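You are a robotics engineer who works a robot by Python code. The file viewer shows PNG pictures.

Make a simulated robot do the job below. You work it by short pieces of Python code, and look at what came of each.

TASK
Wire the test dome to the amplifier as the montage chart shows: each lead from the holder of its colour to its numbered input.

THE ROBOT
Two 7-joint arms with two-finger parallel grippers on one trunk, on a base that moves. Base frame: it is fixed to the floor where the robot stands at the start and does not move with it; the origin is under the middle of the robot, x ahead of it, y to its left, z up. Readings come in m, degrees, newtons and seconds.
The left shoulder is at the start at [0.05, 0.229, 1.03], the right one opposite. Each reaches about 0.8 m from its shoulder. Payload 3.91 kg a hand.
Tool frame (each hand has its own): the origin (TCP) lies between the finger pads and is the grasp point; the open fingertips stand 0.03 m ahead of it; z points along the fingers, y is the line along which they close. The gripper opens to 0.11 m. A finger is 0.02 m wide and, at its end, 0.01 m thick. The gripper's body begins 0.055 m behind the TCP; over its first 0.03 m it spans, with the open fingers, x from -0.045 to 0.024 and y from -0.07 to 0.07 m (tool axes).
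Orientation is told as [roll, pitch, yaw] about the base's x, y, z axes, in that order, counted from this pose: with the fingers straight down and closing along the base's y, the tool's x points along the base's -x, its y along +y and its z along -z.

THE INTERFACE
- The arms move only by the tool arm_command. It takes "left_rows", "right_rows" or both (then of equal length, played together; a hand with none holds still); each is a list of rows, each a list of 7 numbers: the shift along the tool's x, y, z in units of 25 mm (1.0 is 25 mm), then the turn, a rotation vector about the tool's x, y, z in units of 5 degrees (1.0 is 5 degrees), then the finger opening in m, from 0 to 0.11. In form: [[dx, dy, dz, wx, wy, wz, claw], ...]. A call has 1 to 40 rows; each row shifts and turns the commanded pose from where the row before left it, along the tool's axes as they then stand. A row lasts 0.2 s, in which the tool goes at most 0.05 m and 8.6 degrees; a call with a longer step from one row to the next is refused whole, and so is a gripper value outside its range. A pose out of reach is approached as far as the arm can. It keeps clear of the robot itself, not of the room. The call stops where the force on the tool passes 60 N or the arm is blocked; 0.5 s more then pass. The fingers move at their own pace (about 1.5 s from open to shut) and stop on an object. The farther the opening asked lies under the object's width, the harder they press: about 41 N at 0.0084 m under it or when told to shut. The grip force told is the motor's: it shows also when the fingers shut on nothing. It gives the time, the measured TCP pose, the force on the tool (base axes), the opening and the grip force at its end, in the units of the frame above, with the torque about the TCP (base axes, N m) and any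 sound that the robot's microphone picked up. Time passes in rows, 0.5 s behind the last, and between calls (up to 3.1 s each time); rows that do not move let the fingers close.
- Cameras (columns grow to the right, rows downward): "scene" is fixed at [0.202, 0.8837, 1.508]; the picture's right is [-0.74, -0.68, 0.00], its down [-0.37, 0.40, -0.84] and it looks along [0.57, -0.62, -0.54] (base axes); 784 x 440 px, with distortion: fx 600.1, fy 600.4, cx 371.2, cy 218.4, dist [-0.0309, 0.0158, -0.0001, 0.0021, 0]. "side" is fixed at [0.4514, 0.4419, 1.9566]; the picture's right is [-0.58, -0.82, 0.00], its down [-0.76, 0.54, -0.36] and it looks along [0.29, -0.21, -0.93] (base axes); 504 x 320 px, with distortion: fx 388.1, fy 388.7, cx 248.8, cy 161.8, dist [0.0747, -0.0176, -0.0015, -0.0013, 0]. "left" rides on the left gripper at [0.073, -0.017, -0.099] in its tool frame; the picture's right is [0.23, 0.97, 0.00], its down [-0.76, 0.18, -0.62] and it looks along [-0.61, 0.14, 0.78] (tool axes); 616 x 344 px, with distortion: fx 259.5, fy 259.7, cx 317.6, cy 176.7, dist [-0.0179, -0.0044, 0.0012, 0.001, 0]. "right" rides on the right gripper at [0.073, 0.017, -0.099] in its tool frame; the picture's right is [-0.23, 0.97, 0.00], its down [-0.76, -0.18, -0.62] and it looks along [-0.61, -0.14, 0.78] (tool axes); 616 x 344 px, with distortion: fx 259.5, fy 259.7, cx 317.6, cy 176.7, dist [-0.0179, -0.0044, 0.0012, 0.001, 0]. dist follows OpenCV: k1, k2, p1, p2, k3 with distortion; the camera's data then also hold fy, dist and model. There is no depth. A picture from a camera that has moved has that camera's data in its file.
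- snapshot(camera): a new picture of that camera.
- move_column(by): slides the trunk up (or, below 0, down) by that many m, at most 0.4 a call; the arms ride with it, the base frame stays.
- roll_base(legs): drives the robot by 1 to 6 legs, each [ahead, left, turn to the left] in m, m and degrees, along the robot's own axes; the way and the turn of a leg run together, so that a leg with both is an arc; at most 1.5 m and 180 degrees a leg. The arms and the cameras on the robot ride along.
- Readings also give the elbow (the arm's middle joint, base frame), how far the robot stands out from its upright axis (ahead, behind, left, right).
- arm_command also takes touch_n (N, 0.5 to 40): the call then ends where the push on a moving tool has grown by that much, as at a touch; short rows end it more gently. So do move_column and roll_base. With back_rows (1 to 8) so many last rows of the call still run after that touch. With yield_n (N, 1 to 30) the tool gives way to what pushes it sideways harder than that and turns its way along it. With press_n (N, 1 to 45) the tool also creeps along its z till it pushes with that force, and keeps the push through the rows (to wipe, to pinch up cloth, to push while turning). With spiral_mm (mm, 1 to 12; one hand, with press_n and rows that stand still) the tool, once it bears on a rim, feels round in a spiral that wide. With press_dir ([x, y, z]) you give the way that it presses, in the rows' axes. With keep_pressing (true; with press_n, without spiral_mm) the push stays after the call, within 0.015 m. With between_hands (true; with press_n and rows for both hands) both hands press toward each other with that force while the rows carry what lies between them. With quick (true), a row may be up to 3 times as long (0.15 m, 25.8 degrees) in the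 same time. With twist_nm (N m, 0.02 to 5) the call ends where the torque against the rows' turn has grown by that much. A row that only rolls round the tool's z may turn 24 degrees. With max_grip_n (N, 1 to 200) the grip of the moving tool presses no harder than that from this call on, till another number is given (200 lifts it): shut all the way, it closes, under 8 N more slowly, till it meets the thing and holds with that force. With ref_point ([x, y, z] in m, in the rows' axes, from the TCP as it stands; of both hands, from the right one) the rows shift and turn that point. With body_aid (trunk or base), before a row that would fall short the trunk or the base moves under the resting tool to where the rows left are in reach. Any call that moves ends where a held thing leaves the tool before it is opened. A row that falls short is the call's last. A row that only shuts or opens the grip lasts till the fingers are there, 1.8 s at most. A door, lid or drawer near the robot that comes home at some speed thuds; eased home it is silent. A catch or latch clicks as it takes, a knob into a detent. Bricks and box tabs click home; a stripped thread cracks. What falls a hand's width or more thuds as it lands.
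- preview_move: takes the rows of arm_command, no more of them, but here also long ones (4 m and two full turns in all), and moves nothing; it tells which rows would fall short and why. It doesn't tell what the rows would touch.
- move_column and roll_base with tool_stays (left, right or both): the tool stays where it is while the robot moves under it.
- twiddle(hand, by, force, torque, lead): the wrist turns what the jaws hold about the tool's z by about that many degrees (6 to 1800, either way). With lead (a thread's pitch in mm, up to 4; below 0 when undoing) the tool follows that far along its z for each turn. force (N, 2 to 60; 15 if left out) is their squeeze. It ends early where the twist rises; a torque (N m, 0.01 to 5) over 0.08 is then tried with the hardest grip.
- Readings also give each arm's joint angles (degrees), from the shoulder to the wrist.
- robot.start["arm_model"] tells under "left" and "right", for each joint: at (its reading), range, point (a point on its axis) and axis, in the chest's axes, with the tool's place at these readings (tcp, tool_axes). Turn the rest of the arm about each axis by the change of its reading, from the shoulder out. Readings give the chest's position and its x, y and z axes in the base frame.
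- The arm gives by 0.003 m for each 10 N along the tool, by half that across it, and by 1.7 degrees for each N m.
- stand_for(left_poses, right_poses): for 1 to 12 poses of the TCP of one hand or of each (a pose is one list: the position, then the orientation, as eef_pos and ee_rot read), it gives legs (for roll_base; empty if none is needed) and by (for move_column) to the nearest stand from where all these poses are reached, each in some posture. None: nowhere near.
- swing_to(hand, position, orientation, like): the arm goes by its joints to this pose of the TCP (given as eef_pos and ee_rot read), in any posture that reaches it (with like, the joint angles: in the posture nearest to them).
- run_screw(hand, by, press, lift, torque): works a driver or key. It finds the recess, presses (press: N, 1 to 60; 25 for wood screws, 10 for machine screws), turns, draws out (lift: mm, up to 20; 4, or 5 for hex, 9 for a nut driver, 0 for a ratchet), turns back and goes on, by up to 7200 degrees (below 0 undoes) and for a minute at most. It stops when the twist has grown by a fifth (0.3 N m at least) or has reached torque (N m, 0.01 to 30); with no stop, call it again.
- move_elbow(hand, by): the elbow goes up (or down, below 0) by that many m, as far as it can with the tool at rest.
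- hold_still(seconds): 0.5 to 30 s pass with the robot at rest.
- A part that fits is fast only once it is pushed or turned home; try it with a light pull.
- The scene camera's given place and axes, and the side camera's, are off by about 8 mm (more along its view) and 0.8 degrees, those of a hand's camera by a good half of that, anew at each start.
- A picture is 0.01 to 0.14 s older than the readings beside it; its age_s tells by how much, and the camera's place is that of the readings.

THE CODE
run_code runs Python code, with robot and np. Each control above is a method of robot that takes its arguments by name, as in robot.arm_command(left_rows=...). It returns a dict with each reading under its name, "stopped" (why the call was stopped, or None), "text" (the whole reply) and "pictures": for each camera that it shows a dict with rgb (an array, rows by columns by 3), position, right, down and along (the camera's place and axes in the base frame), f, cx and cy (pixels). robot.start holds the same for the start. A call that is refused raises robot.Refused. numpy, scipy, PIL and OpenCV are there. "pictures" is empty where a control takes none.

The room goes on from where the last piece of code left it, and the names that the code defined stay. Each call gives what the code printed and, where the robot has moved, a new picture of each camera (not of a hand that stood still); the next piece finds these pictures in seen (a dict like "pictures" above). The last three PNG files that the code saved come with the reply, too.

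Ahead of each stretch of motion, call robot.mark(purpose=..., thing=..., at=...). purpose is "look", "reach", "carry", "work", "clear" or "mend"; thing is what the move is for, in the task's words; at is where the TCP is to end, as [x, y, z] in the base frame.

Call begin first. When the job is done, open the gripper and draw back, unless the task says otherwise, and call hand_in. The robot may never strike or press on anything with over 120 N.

Request:
begin()

```text
The code runs in /workdir/runs/start0.
time_s: 0.0
left_eef_pos: [0.315, 0.1584, 1.1782]
left_ee_rot: [-0.1, 0.0, 0.0]
left_contact_force: [0.2, 0.1, -0.1]
left_moment: [0.0, 0.02, 0.04]
left_width: 0.11
left_gripper_force: 0.0
left_joint angles: [140.0, 37.9, -87.4, 96.5, -43.4, 115.2, -109.3]
left_elbow: [0.2129, 0.4012, 1.2254]
right_eef_pos: [0.3108, -0.1673, 1.2062]
right_ee_rot: [0.1, 0.1, 0.0]
right_contact_force: [0.1, -0.5, 0.0]
right_moment: [0.01, 0.01, 0.02]
right_width: 0.11
right_gripper_force: 0.0
right_joint angles: [150.2, 36.7, -97.9, 91.6, -38.5, 115.2, -116.3]
right_elbow: [0.1821, -0.3982, 1.2535]
trunk travel left (down, up): [-0.25, 0.253]
robot x, y, heading: [0.0033, -0.0016, -0.0]
stands out: [0.361, 0.295, 0.466, 0.464]
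chest position: [-0.0002, 0.0001, 1.0316]
chest axes: [[1.0, 0.0, 0.0], [0.0, 1.0, 0.0], [0.0, 0.0, 1.0]]
at 0 s; pictures: scene, right, left, side
```

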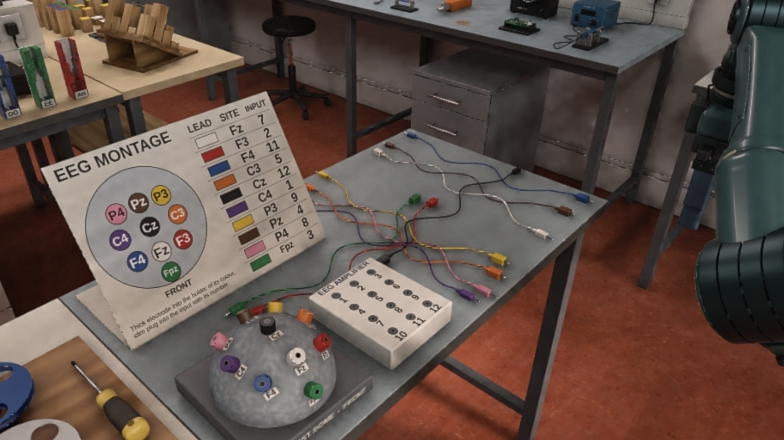

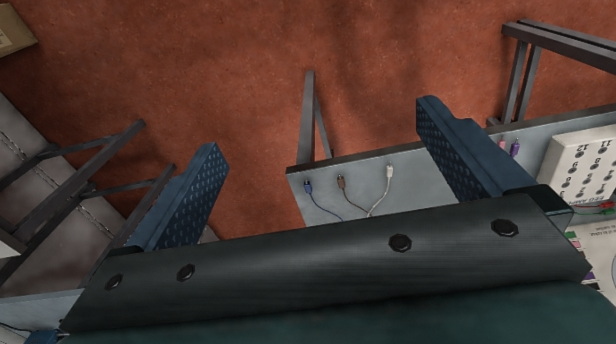

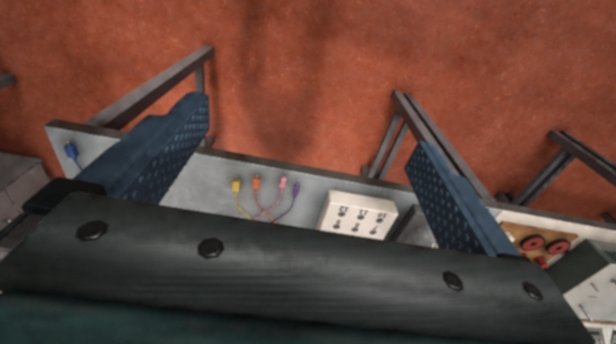

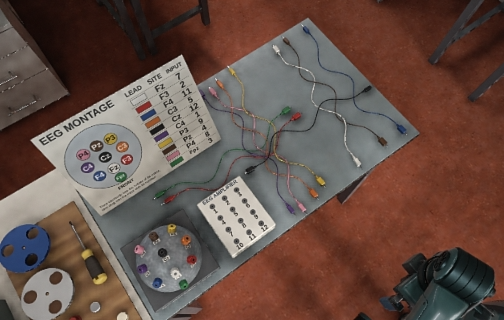

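```python
from PIL import Image
import cv2, os
print(robot.start.keys())
P=robot.start['pictures']
for k,v in P.items():
    print(k,{a:(b if a!='rgb' else b.shape) for a,b in v.items()})
def save(img,name,box=None,s=3):
    im=Image.fromarray(img)
    if box: im=im.crop(box)
    im=im.resize((int(im.width*s),int(im.height*s)),Image.LANCZOS)
    im.save(name)
save(P['scene']['rgb'],'a.png',(30,80,340,360),4)
save(P['scene']['rgb'],'b.png',(160,230,480,440),4.5)
save(P['scene']['rgb'],'c.png',(290,110,620,330),4.5)
print(robot.start['arm_model'])
print(robot.start['text'])
```

```text
dict_keys(['stopped', 'text', 'time_s', 'left_eef_pos', 'left_ee_rot', 'left_contact_force', 'left_moment', 'left_width', 'left_gripper_force', 'left_joint angles', 'left_elbow', 'right_eef_pos', 'right_ee_rot', 'right_contact_force', 'right_moment', 'right_width', 'right_gripper_force', 'right_joint angles', 'right_elbow', 'trunk travel left (down, up)', 'robot x, y, heading', 'stands out', 'chest position', 'chest axes', 'pictures', 'arm_model'])
scene {'position': array([0.202 , 0.8837, 1.508 ]), 'right': array([-0.7368, -0.6761,  0.    ]), 'down': array([-0.3656,  0.3984, -0.8412]), 'along': array([ 0.5688, -0.6198, -0.5407]), 'f': 600.1, 'cx': 371.2, 'cy': 218.4, 'fy': 600.4, 'dist': array([-0.0309,  0.0158, -0.0001,  0.0021,  0.    ]), 'model': 'radial', 'age_s': 0.03, 'rgb': (440, 784, 3)}
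right {'position': array([ 0.2365, -0.149 ,  1.3053]), 'right': array([0.2266, 0.9739, 0.0018]), 'down': array([ 0.7606, -0.1782,  0.6243]), 'along': array([ 0.6084, -0.1402, -0.7811]), 'f': 259.5, 'cx': 317.6, 'cy': 176.7, 'fy': 259.7, 'dist': array([-0.0179, -0.0044,  0.0012,  0.001 ,  0.    ]), 'model': 'radial', 'age_s': 0.037, 'rgb': (344, 616, 3)}
left {'position': array([0.2424, 0.1407, 1.2778]), 'right': array([-0.2293,  0.9734, -0.0013]), 'down': array([0.7611, 0.1801, 0.6232]), 'along': array([ 0.6069,  0.1418, -0.7821]), 'f': 259.5, 'cx': 317.6, 'cy': 176.7, 'fy': 259.7, 'dist': array([-0.0179, -0.0044,  0.0012,  0.001 ,  0.    ]), 'model': 'radial', 'age_s': 0.036, 'rgb': (344, 616, 3)}
side {'position': array([0.4514, 0.4419, 1.9566]), 'right': array([-0.5782, -0.8159,  0.    ]), 'down': array([-0.7623,  0.5403, -0.3564]), 'along': array([ 0.2908, -0.2061, -0.9343]), 'f': 388.1, 'cx': 248.8, 'cy': 161.8, 'fy': 388.7, 'dist': array([ 0.0747, -0.0176, -0.0015, -0.0013,  0.    ]), 'model': 'radial', 'age_s': 0.022, 'rgb': (320, 504, 3)}
{'left': {'at': [139.96, 37.85, -87.42, 96.52, -43.39, 115.16, -109.25], 'range': [[-66.0, 170.0], [-23.0, 147.0], [-147.0, 147.0], [2.0, 144.0], [-164.0, 164.0], [-115.0, 115.0], [-172.0, 172.0]], 'point': [[0.05, 0.1646, 0.0], [0.05, 0.229, 0.0], [0.0972, 0.2861, 0.0562], [0.2147, 0.4034, 0.1974], [0.2544, 0.3319, 0.2515], [0.3156, 0.1578, 0.3384], [0.3156, 0.1578, 0.2834]], 'axis': [[0.0, -1.0, 0.0], [-0.7656, 0.0, 0.6433], [-0.5079, -0.6136, -0.6045], [0.7826, -0.0355, -0.6215], [-0.2999, 0.8533, -0.4264], [0.9434, 0.3315, -0.0002], [-0.0003, 0.0014, 1.0]], 'slides': [False, False, False, False, False, False, False], 'tcp': [0.3156, 0.1576, 0.1484], 'tool_axes': [[-1.0, -0.0019, -0.0003], [-0.0019, 1.0, -0.0014], [0.0003, -0.0014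, -1.0]]}, 'right': {'at': [150.24, 36.72, -97.87, 91.65, -38.45, 115.16, -116.3], 'range': [[-66.0, 170.0], [-23.0, 147.0], [-147.0, 147.0], [2.0, 144.0], [-164.0, 164.0], [-115.0, 115.0], [-172.0, 172.0]], 'point': [[0.05, -0.1646, 0.0], [0.05, -0.229, 0.0], [0.087, -0.2846, 0.0647], [0.1816, -0.3985, 0.2246], [0.2283, -0.3321, 0.2797], [0.3102, -0.1667, 0.3666], [0.3102, -0.1666, 0.3116]], 'axis': [[0.0, -1.0, 0.0], [0.8681, 0.0, -0.4964], [0.3979, -0.5979, 0.6959], [-0.8193, 0.1098, 0.5628], [0.4013, 0.8109, 0.426], [-0.8963, 0.4434, 0.0002], [0.0002, 0.0009, -1.0]], 'slides': [False, False, False, False, False, False, False], 'tcp': [0.3102, -0.1665, 0.1766], 'tool_axes': [[-1.0, 0.0004, -0.0002], [0.0004, 1.0, 0.0009], [0.0002, 0.0009, -1.0]]}}
time_s: 0.0
left_eef_pos: [0.315, 0.1584, 1.1782]
left_ee_rot: [-0.1, 0.0, 0.0]
left_contact_force: [0.2, 0.1, -0.1]
left_moment: [0.0, 0.02, 0.04]
left_width: 0.11
left_gripper_force: 0.0
left_joint angles: [140.0, 37.9, -87.4, 96.5, -43.4, 115.2, -109.3]
left_elbow: [0.2129, 0.4012, 1.2254]
right_eef_pos: [0.3108, -0.1673, 1.2062]
right_ee_rot: [0.1, 0.1, 0.0]
right_contact_force: [0.1, -0.5, 0.0]
right_moment: [0.01, 0.01, 0.02]
right_width: 0.11
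right_gripper_force: 0.0
right_joint angles: [150.2, 36.7, -97.9, 91.6, -38.5, 115.2, -116.3]
right_elbow: [0.1821, -0.3982, 1.2535]
trunk travel left (down, up): [-0.25, 0.253]
robot x, y, heading: [0.0033, -0.0016, -0.0]
stands out: [0.361, 0.295, 0.466, 0.464]
chest position: [-0.0002, 0.0001, 1.0316]
chest axes: [[1.0, 0.0, 0.0], [0.0, 1.0, 0.0], [0.0, 0.0, 1.0]]
at 0 s; pictures: a.png, b.png, c.png
```

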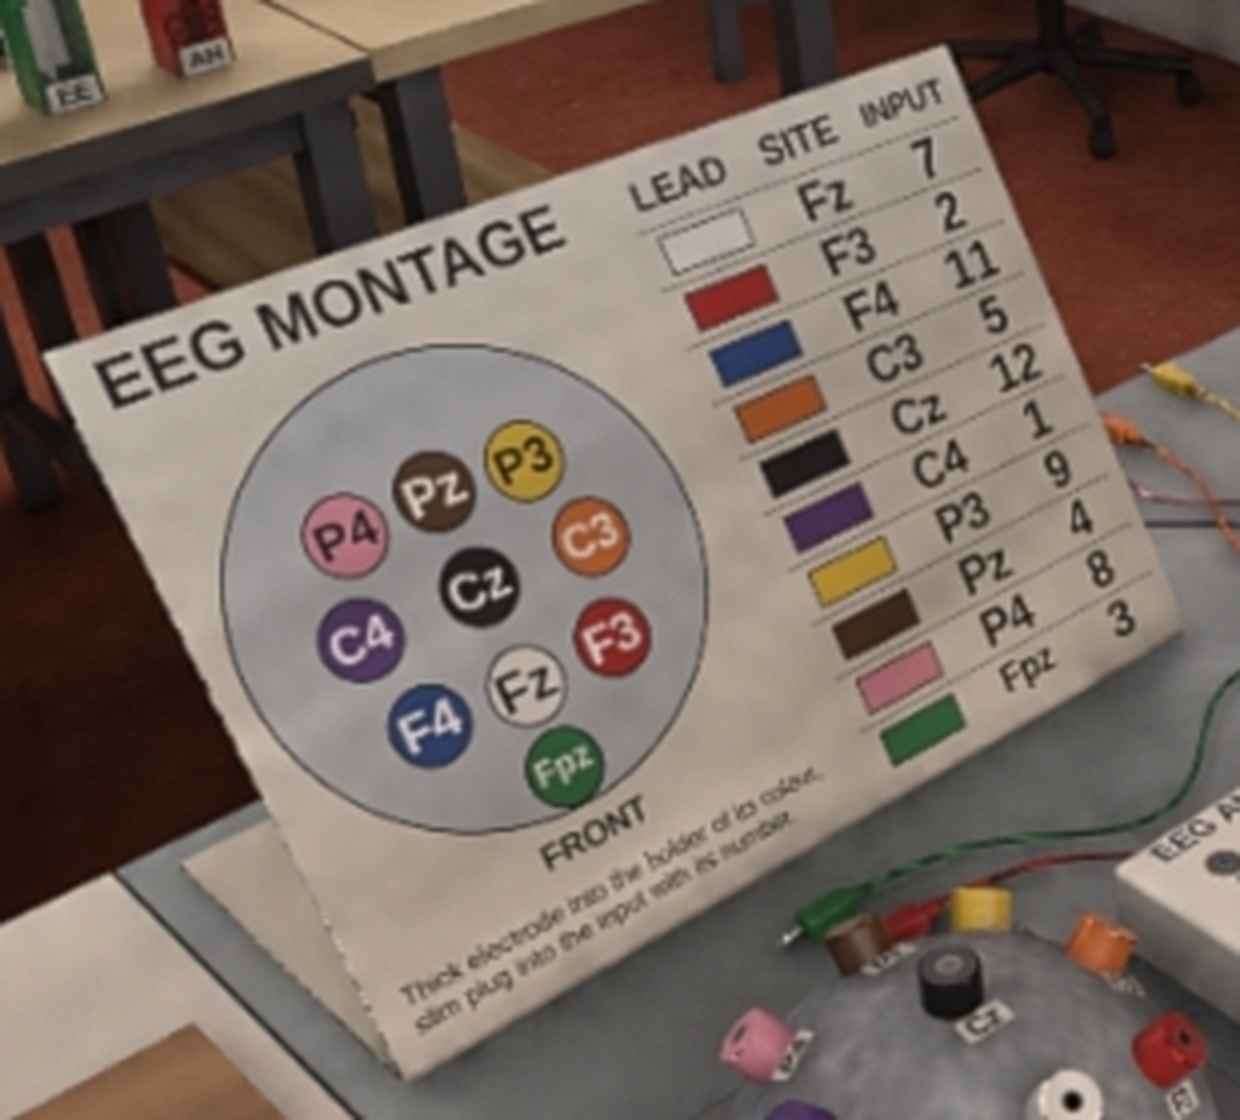

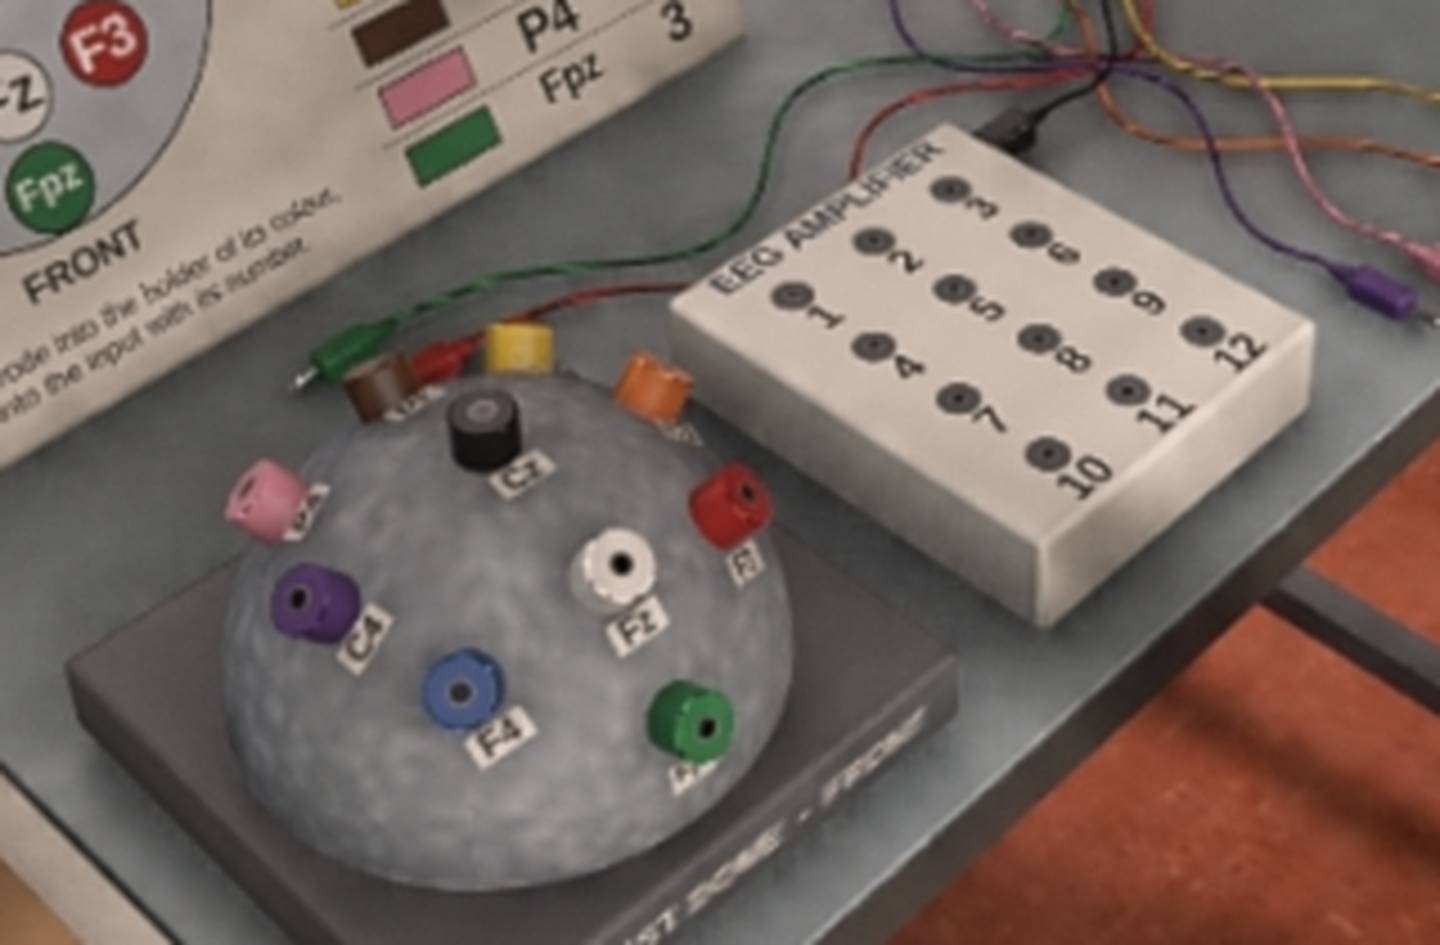

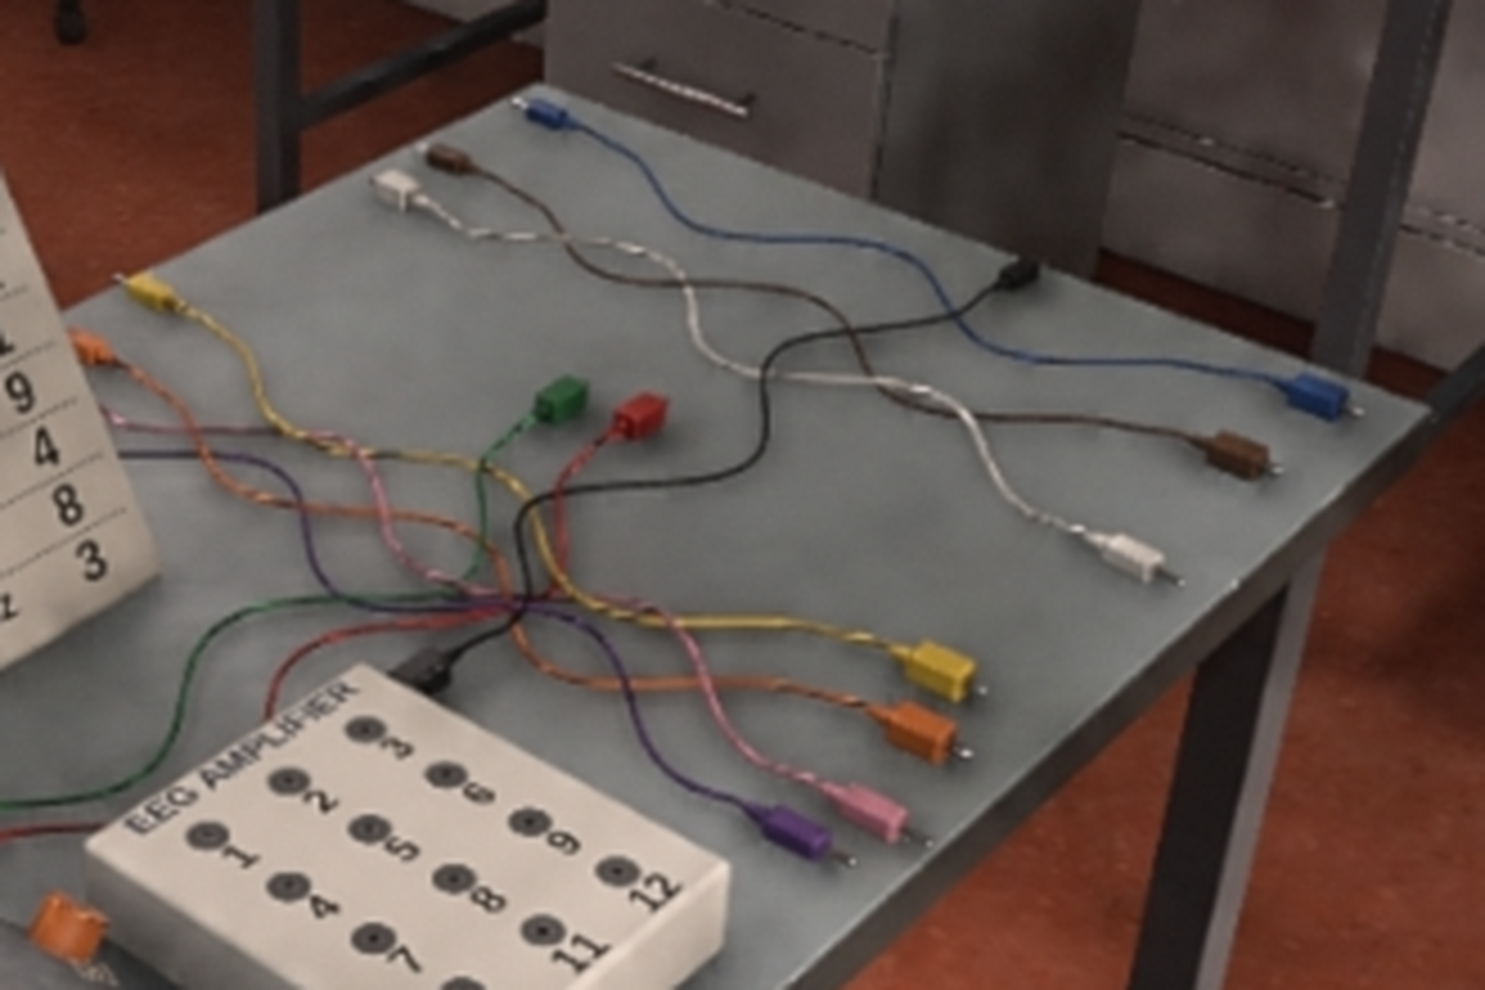

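```python
save(P['side']['rgb'],'a.png',(110,150,300,320),7)
save(P['side']['rgb'],'b.png',(190,10,430,230),6)
save(P['right']['rgb'],'c.png',(270,100,616,240),4)
```

```text
at 0 s; pictures: a.png, b.png, c.png
```

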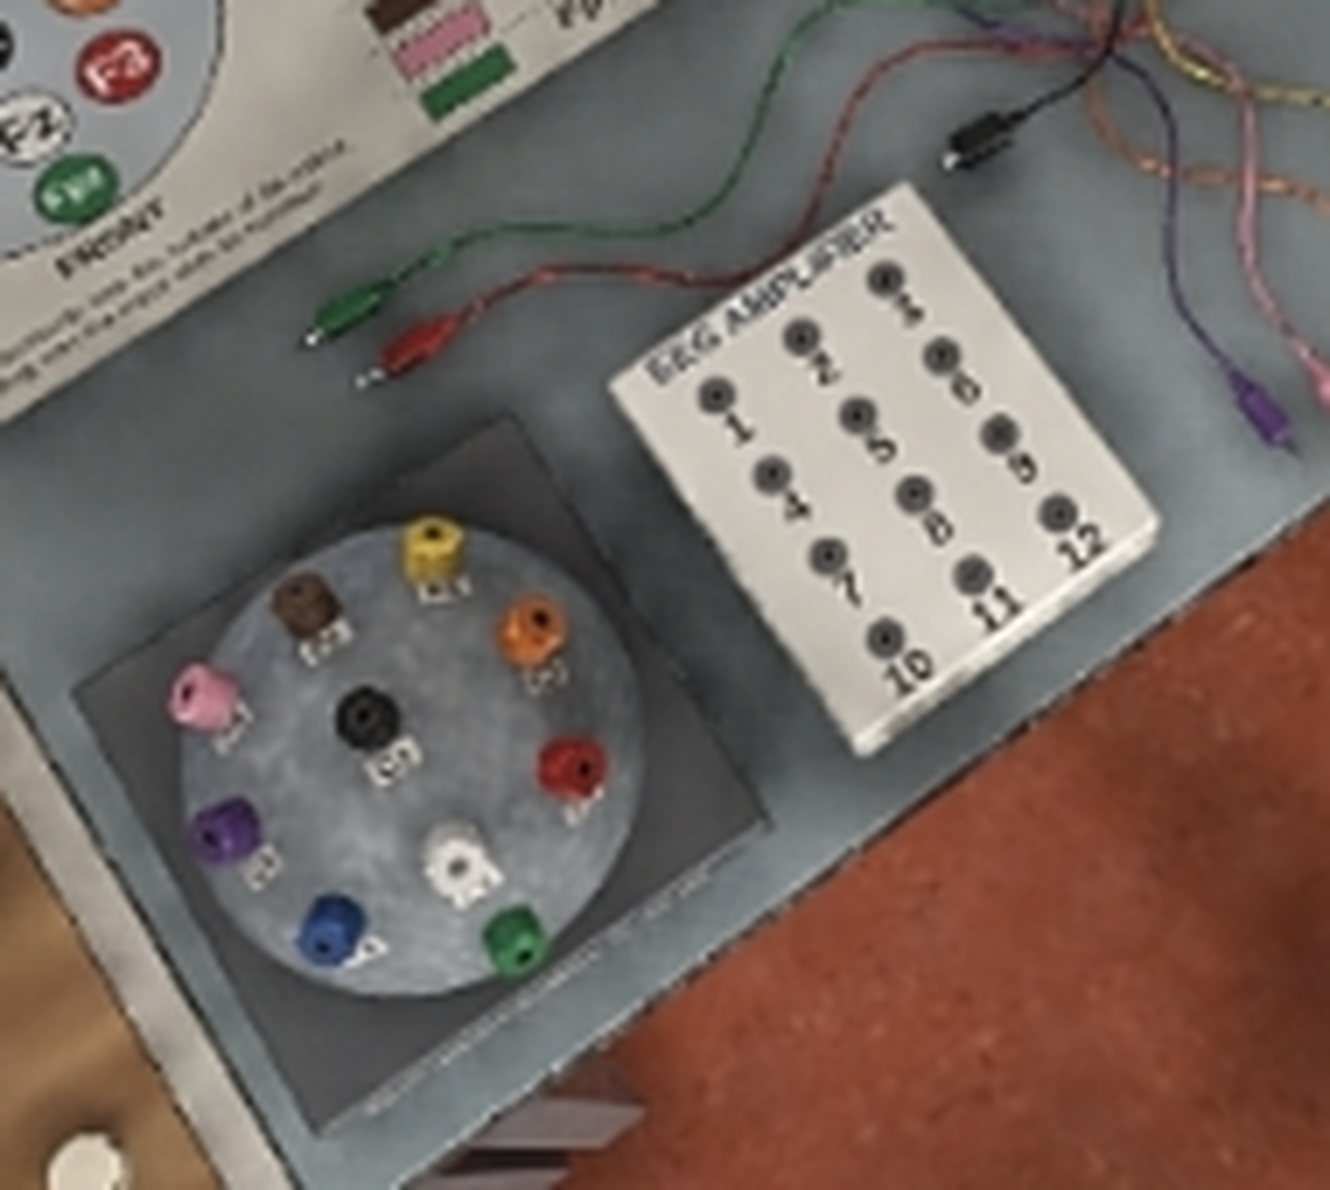

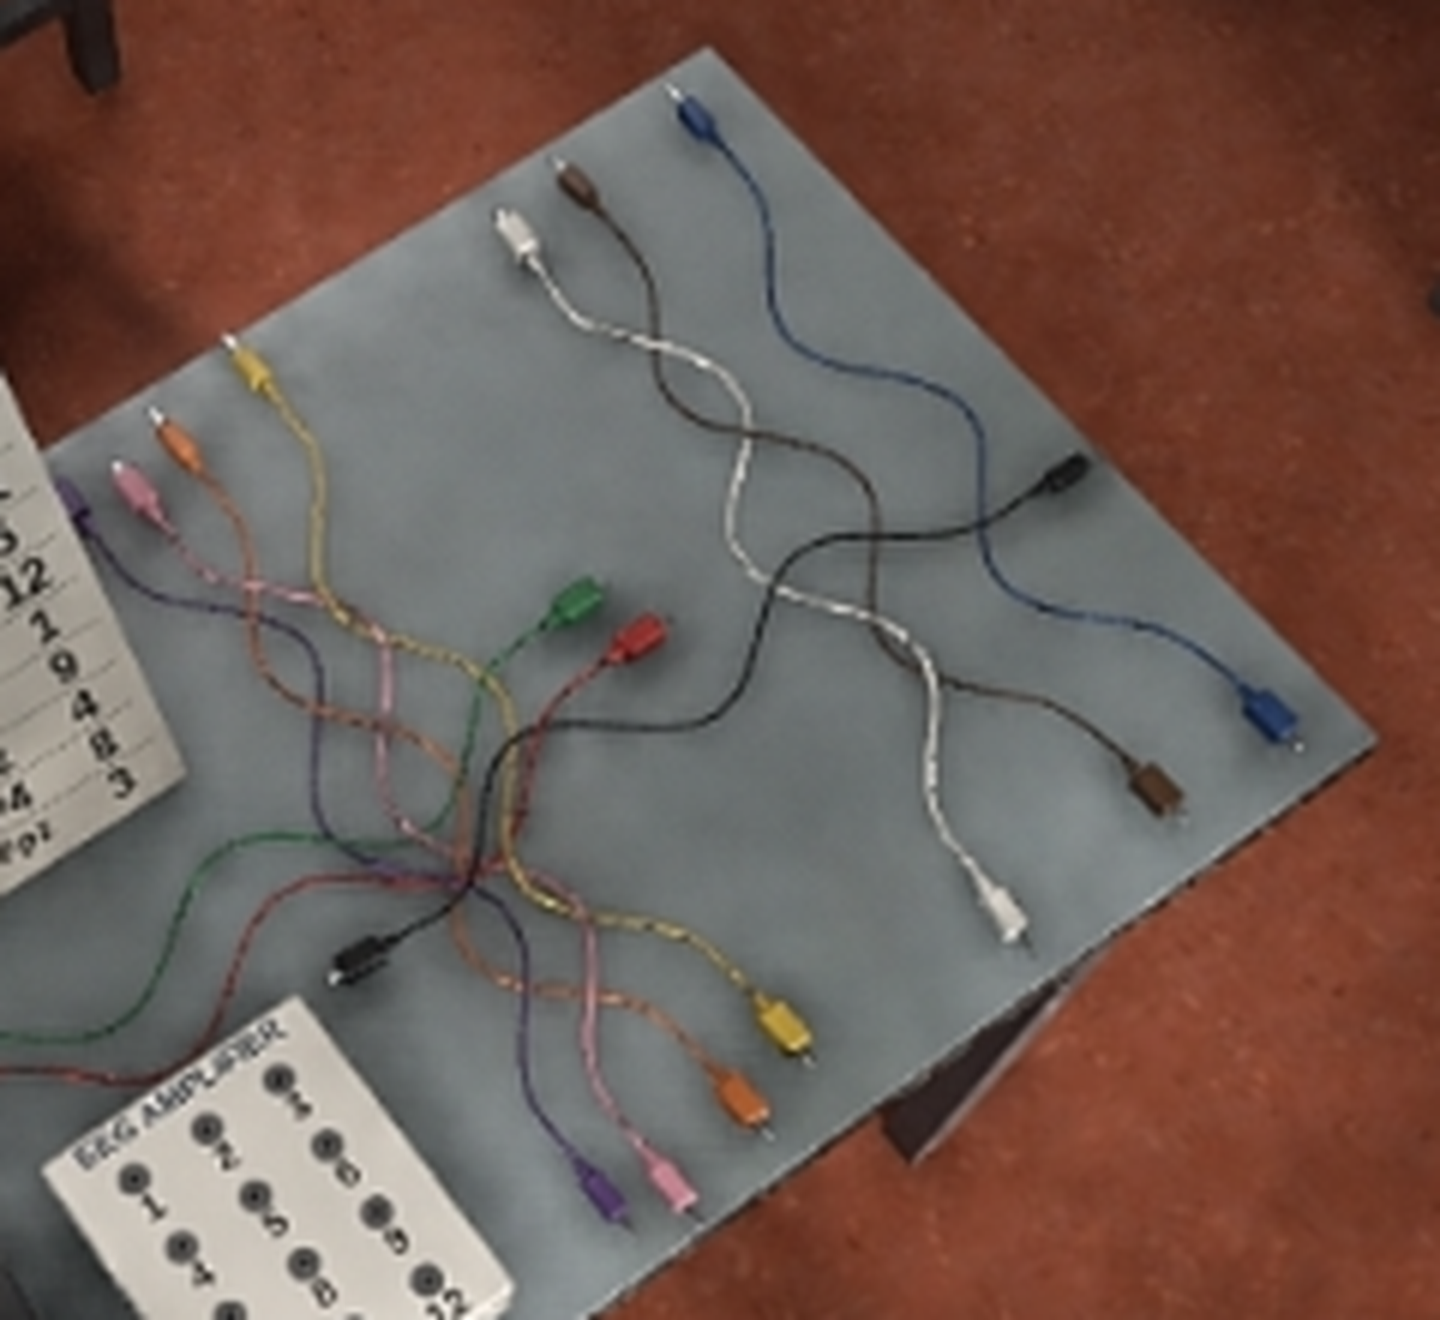

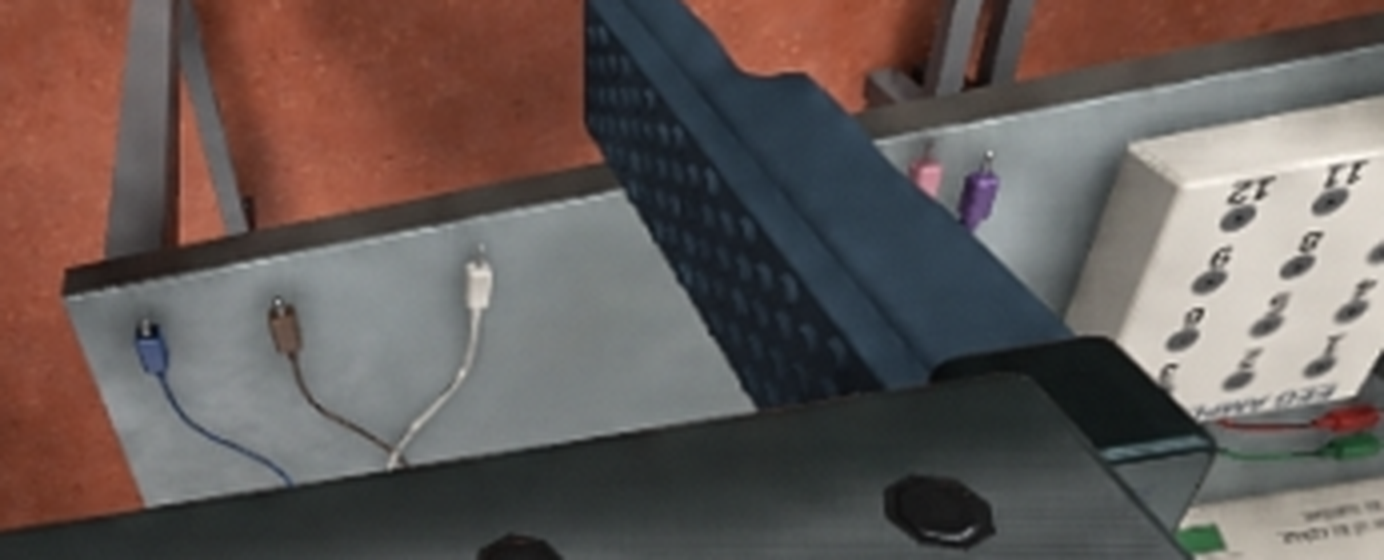

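```python
from scipy.spatial.transform import Rotation as Rot
from scipy.optimize import least_squares
np.set_printoptions(precision=4,suppress=True,linewidth=160)
def Kof(c): return np.array([[c['f'],0,c['cx']],[0,c['fy'],c['cy']],[0,0,1.]])
def Rof(c):
    R=np.array([c['right'],c['down'],c['along']]).T
    u,s,vt=np.linalg.svd(R); return u@vt
def ray(c,uv):
    p=cv2.undistortPoints(np.array([[uv]],float),Kof(c),np.array(c['dist'],float))[0,0]
    d=Rof(c)@np.array([p[0],p[1],1.]); return np.array(c['position'],float),d/np.linalg.norm(d)
def proj(c,X):
    X=np.atleast_2d(np.array(X,float))
    Y=(X-np.array(c['position']))@Rof(c)
    x=Y[:,0]/Y[:,2];y=Y[:,1]/Y[:,2];k1,k2,p1,p2,k3=c['dist']
    r2=x*x+y*y;q=1+k1*r2+k2*r2*r2+k3*r2**3
    xd=x*q+2*p1*x*y+p2*(r2+2*x*x);yd=y*q+p1*(r2+2*y*y)+2*p2*x*y
    return np.stack([c['f']*xd+c['cx'],c['fy']*yd+c['cy']],1)
def tri(obs):
    A=np.zeros((3,3));b=np.zeros(3)
    rs=[ray(c,uv) for c,uv in obs]
    for o,d in rs:
        M=np.eye(3)-np.outer(d,d);A+=M;b+=M@o
    X=np.linalg.solve(A,b)
    return X,[np.linalg.norm(np.cross(X-o,d)) for o,d in rs]
def onz(c,uv,z):
    o,d=ray(c,uv);return o+d*(z-o[2])/d[2]
def cp(box,s,x,y): return (box[0]+(x+.5)/s-.5, box[1]+(y+.5)/s-.5)
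sb=lambda x,y:cp((160,230),4.5,x,y); sc=lambda x,y:cp((290,110),4.5,x,y)
da=lambda x,y:cp((110,150),7,x,y); db=lambda x,y:cp((190,10),6,x,y)
obs0={
'in1':(sb(792,296),da(716,396)),'in2':(sb(873,241),da(801,337)),'in3':(sb(950,189),da(885,278)),
'in4':(sb(873,346),da(771,475)),'in5':(sb(954,289),da(857,415)),'in6':(sb(1030,235),da(941,356)),
'in7':(sb(958,399),da(828,556)),'in8':(sb(1039,339),da(914,495)),'in9':(sb(1114,282),da(999,434)),
'in10':(sb(1047,454),da(885,638)),'in11':(sb(1127,391),da(972,576)),'in12':(sb(1202,331),da(1058,514)),
'h_white':(sb(621,564),da(458,868)),'h_red':(sb(747,492),da(585,769)),'h_blue':(sb(460,692),da(323,946)),'h_green':(sb(707,728),da(524,955)),
'h_purple':(sb(297,599),da(211,838)),'h_pink':(sb(246,487),da(188,692)),'h_black':(sb(482,410),da(364,716)),'h_orange':(sb(663,367),da(541,620)),
'h_yellow':(sb(521,327),da(432,533)),'h_brown':(sb(372,362),da(297,592)),
'tc_far':(sc(537,85),db(710,47)),'tc_near':(sc(1432,408),db(1378,738)),
'blueN':(sc(1318,397),db(1270,716)),'brownN':(sc(1238,455),db(1155,788)),'whiteN':(sc(1135,558),db(1004,913)),
'yellowN':(sc(942,672),db(785,1025)),'orangeN':(sc(922,733),db(741,1097)),'pinkN':(sc(873,812),db(674,1185)),'purpleN':(sc(797,833),db(604,1193)),
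'blueF':(sc(546,113),db(696,118)),'brownF':(sc(447,158),db(576,184)),'whiteF':(sc(394,189),db(516,233)),'yellowF':(sc(148,291),db(249,365)),
'greenR':(sc(563,399),db(579,600)),'redR':(sc(641,415),db(640,637)),'blackR':(sc(1020,273),db(1068,471)),
'greenL':(sb(345,353),da(350,311)),
'ampc1':(sb(672,305),da(610,382)),'ampc2':(sb(946,124),da(903,182)),'ampc3':(sb(1314,325),da(1158,519)),'ampc4':(sb(1040,541),da(858,742)),
'basec1':(sb(68,667),da(72,690)),'basec2':(sb(958,655),da(770,820)),
'chartBR':(sb(746,38),db(186,774)),
}
M0={}
for k,(a,b) in obs0.items():
    X,e=tri([(P['scene'],a),(P['side'],b)]);M0[k]=X;print(k,X,np.round(e[0]*1000,1))
```

```text
in1 [0.7412 0.3718 0.8833] 6.0
in2 [0.7417 0.3299 0.8833] 5.9
in3 [0.7426 0.2874 0.8826] 5.7
in4 [0.7015 0.3715 0.8833] 6.0
in5 [0.7018 0.3295 0.8829] 5.9
in6 [0.7024 0.2876 0.8825] 5.9
in7 [0.6616 0.3711 0.8828] 6.1
in8 [0.6618 0.3292 0.8828] 5.9
in9 [0.6626 0.287  0.8823] 6.0
in10 [0.6221 0.3707 0.8825] 5.9
in11 [0.6222 0.3289 0.8826] 6.0
in12 [0.6227 0.2866 0.8822] 6.1
h_white [0.632  0.5441 0.9548] 5.7
h_red [0.6375 0.4905 0.9405] 5.9
h_blue [0.6392 0.5976 0.9412] 5.5
h_green [0.5996 0.5444 0.9129] 5.7
h_purple [0.6929 0.6108 0.9488] 5.9
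h_pink [0.7432 0.593  0.9459] 5.9
h_black [0.6919 0.5426 0.9743] 5.7
h_orange [0.6907 0.475  0.9474] 5.9
h_yellow [0.7419 0.4906 0.9438] 5.0
h_brown [0.7482 0.5416 0.9582] 5.7
tc_far [ 1.1316 -0.29    0.8355] 6.9
tc_near [ 0.5756 -0.2979  0.8329] 5.7
blueN [ 0.6164 -0.2565  0.8407] 5.8
brownN [ 0.6197 -0.1804  0.8412] 5.5
whiteN [ 0.6123 -0.0715  0.8409] 5.9
yellowN [0.6299 0.0568 0.8399] 5.8
orangeN [0.6131 0.0986 0.8409] 5.7
pinkN [0.5979 0.1545 0.8423] 6.9
purpleN [0.6137 0.1842 0.8414] 5.9
blueF [ 1.0905 -0.2467  0.8448] 6.2
brownF [ 1.0942 -0.163   0.8446] 5.6
whiteF [ 1.0884 -0.1141  0.8449] 6.9
yellowF [1.1029 0.0595 0.8456] 5.8
greenR [ 0.8799 -0.0024  0.8443] 5.9
redR [ 0.8431 -0.0155  0.8446] 5.8
blackR [ 0.7891 -0.2692  0.8407] 6.0
greenL [0.8717 0.4754 0.8456] 6.5
ampc1 [0.7709 0.4033 0.8818] 5.5
ampc2 [0.7727 0.2573 0.8815] 5.5
ampc3 [0.5981 0.2543 0.8789] 5.6
ampc4 [0.5963 0.4024 0.8832] 7.0
basec1 [0.7906 0.6394 0.8717] 5.3
basec2 [0.5931 0.4457 0.8682] 6.3
chartBR [0.9199 0.2259 0.8374] 5.9
at 0 s; pictures: none, as the robot has not moved
```

```python
import time
AM=robot.start['arm_model']
def rodr(a,t):
    K=np.array([[0,-a[2],a[1]],[a[2],0,-a[0]],[-a[1],a[0],0]]);return np.eye(3)+np.sin(t)*K+(1-np.cos(t))*K@K
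class Arm:
    def __init__(s,m):
        s.q0=np.radians(m['at']);s.lim=np.radians(m['range']);s.pt=np.array(m['point']);a=np.array(m['axis']);s.ax=a/np.linalg.norm(a,axis=1)[:,None]
        s.tcp=np.array(m['tcp']);s.R=np.array(m['tool_axes']).T
    def fk(s,q,full=False):
        R=np.eye(3);t=np.zeros(3);pts=[];axs=[]
        for i in range(7):
            pts.append(R@s.pt[i]+t);axs.append(R@s.ax[i])
            Ri=rodr(s.ax[i],q[i]-s.q0[i]);t=t+R@(s.pt[i]-Ri@s.pt[i]);R=R@Ri
        if full: return R@s.tcp+t,R@s.R,np.array(pts),np.array(axs)
        return R@s.tcp+t,R@s.R
ARM={h:Arm(AM[h]) for h in ('left','right')}
for h in ARM:
    p,R,pts,axs=ARM[h].fk(np.zeros(7),True);print(h,p);print(R);print(pts);print(axs)
print([a for a in dir(robot) if not a.startswith('_')])
save(P['scene']['rgb'],'a.png',(380,0,784,440),2.5)
save(P['side']['rgb'],'b.png',(300,200,504,320),5)
save(P['left']['rgb'],'c.png',None,2)
```

```text
left [ 0.0503  0.229  -0.8   ]
[[-1.      0.0001  0.    ]
 [ 0.0001  1.      0.    ]
 [-0.      0.     -1.    ]]
[[ 0.05    0.1646  0.    ]
 [ 0.05    0.229   0.    ]
 [ 0.05    0.2291 -0.093 ]
 [ 0.0701  0.229  -0.31  ]
 [ 0.0501  0.2291 -0.406 ]
 [ 0.0502  0.2291 -0.61  ]
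 [ 0.0503  0.229  -0.665 ]]
[[ 0.     -1.      0.    ]
 [ 1.      0.      0.    ]
 [-0.     -0.      1.    ]
 [-0.     -1.     -0.0001]
 [-0.     -0.0001  1.    ]
 [-0.     -1.     -0.    ]
 [-0.     -0.      1.    ]]
right [ 0.0499 -0.229  -0.8   ]
[[-1.     -0.     -0.0001]
 [-0.      1.     -0.    ]
 [ 0.0001 -0.     -1.    ]]
[[ 0.05   -0.1646  0.    ]
 [ 0.05   -0.229   0.    ]
 [ 0.05   -0.229  -0.093 ]
 [ 0.0699 -0.229  -0.31  ]
 [ 0.0499 -0.229  -0.406 ]
 [ 0.0499 -0.229  -0.61  ]
 [ 0.0499 -0.229  -0.665 ]]
[[ 0.     -1.      0.    ]
 [-1.      0.      0.    ]
 [-0.      0.     -1.    ]
 [ 0.     -1.     -0.    ]
 [-0.0001  0.     -1.    ]
 [ 0.0001 -1.      0.    ]
 [-0.0001 -0.     -1.    ]]
['Refused', 'start']
at 0 s; pictures: a.png, b.png, c.png
```

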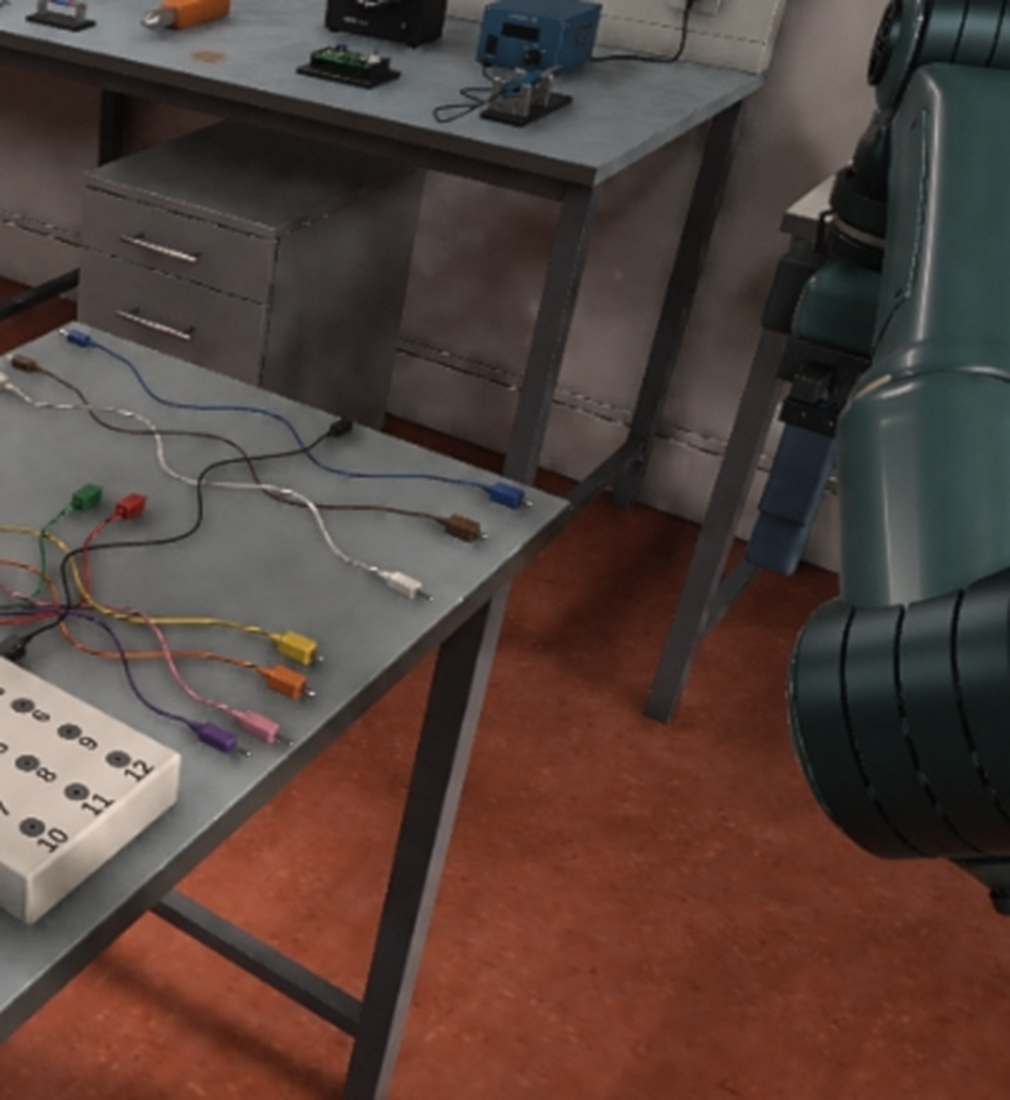

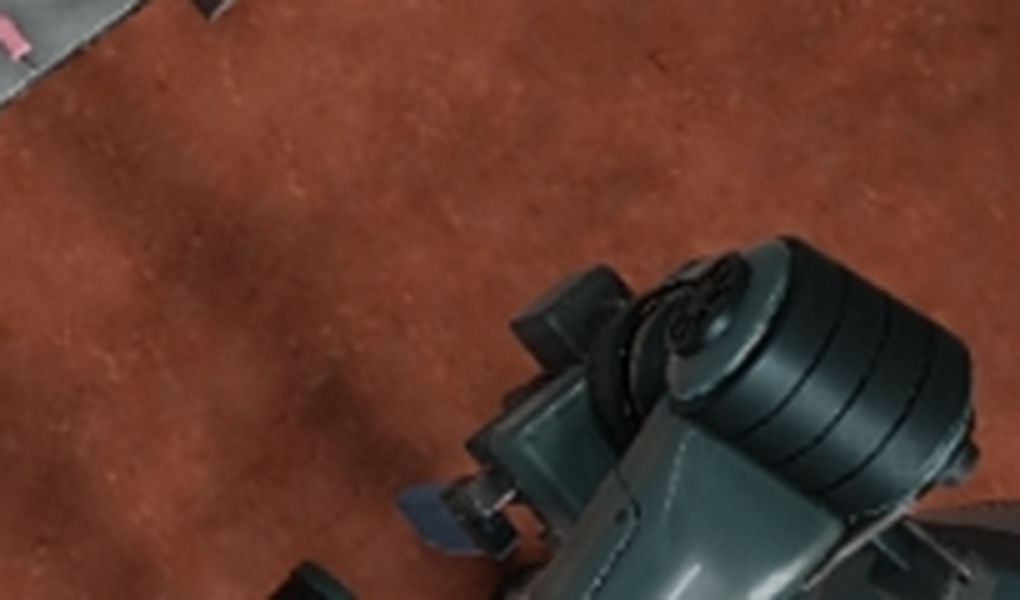

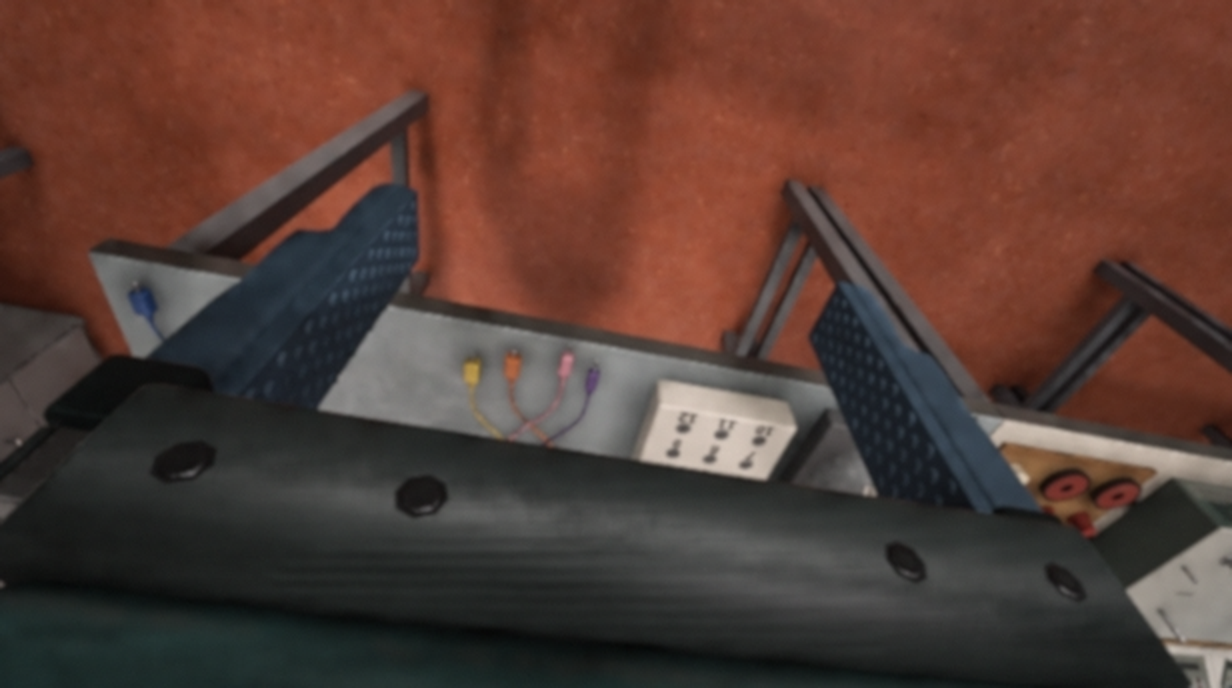

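```python
R0=np.diag([-1.,1,-1])
def rot2R(r): return Rot.from_euler('xyz',r,degrees=True).as_matrix()@R0
def R2rot(R): return Rot.from_matrix(R@R0.T).as_euler('xyz',degrees=True)
def ortho(c,z,xr=(0.55,1.16),yr=(-0.33,0.68),res=0.0007,grid=True):
    xs=np.arange(xr[1],xr[0],-res);ys=np.arange(yr[1],yr[0],-res)
    X,Y=np.meshgrid(xs,ys,indexing='ij')
    W=np.stack([X.ravel(),Y.ravel(),np.full(X.size,z)],1)
    uv=proj(c,W);bad=((W-c['position'])@Rof(c))[:,2]<0.02;uv[bad]=-10
    uv=uv.reshape(len(xs),len(ys),2).astype(np.float32)
    im=cv2.remap(c['rgb'],uv[...,0],uv[...,1],cv2.INTER_CUBIC)
    if grid:
        st=0.1 if grid is True else grid
        for x in np.arange(np.ceil(xr[0]/st)*st,xr[1],st):
            r=int(round((xr[1]-x)/res));cv2.line(im,(0,r),(12,r),(255,255,0),1);cv2.putText(im,'%.2f'%x,(14,r+4),0,0.4,(255,255,0),1)
            for y in np.arange(np.ceil(yr[0]/st)*st,yr[1],st):
                q=int(round((yr[1]-y)/res));cv2.drawMarker(im,(q,r),(255,255,0),cv2.MARKER_CROSS,5,1)
        for y in np.arange(np.ceil(yr[0]/st)*st,yr[1],st):
            q=int(round((yr[1]-y)/res));cv2.putText(im,'%.2f'%y,(q-14,12),0,0.4,(255,255,0),1)
    return im
Image.fromarray(ortho(P['scene'],0.832)).save('a.png')
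save(P['scene']['rgb'],'b.png',(330,180,470,280),10)
im=np.array(Image.fromarray(P['side']['rgb']).crop((360,230,504,320)).resize((144*8,90*8),Image.LANCZOS))
pl=np.array(robot.start['left_eef_pos']);Rl=rot2R(robot.start['left_ee_rot'])
for t in [(0,.055,.03),(0,.065,.03),(-.045,.07,-.055),(-.045,.07,-.085),(-.045,0,-.11),(-.075,0,-.11),(-.075,0.02,-.11),(-.075,-0.02,-.11),(0,0,-.19)]:
    uv=proj(P['side'],pl+Rl@np.array(t))[0];q=((uv-[360,230]+.5)*8).astype(int);cv2.circle(im,tuple(map(int,q)),3,(255,255,0),-1);cv2.putText(im,str(t),tuple(map(int,q+5)),0,.4,(255,255,255),1)
Image.fromarray(im).save('c.png')
```

```text
at 0 s; pictures: a.png, b.png, c.png
```

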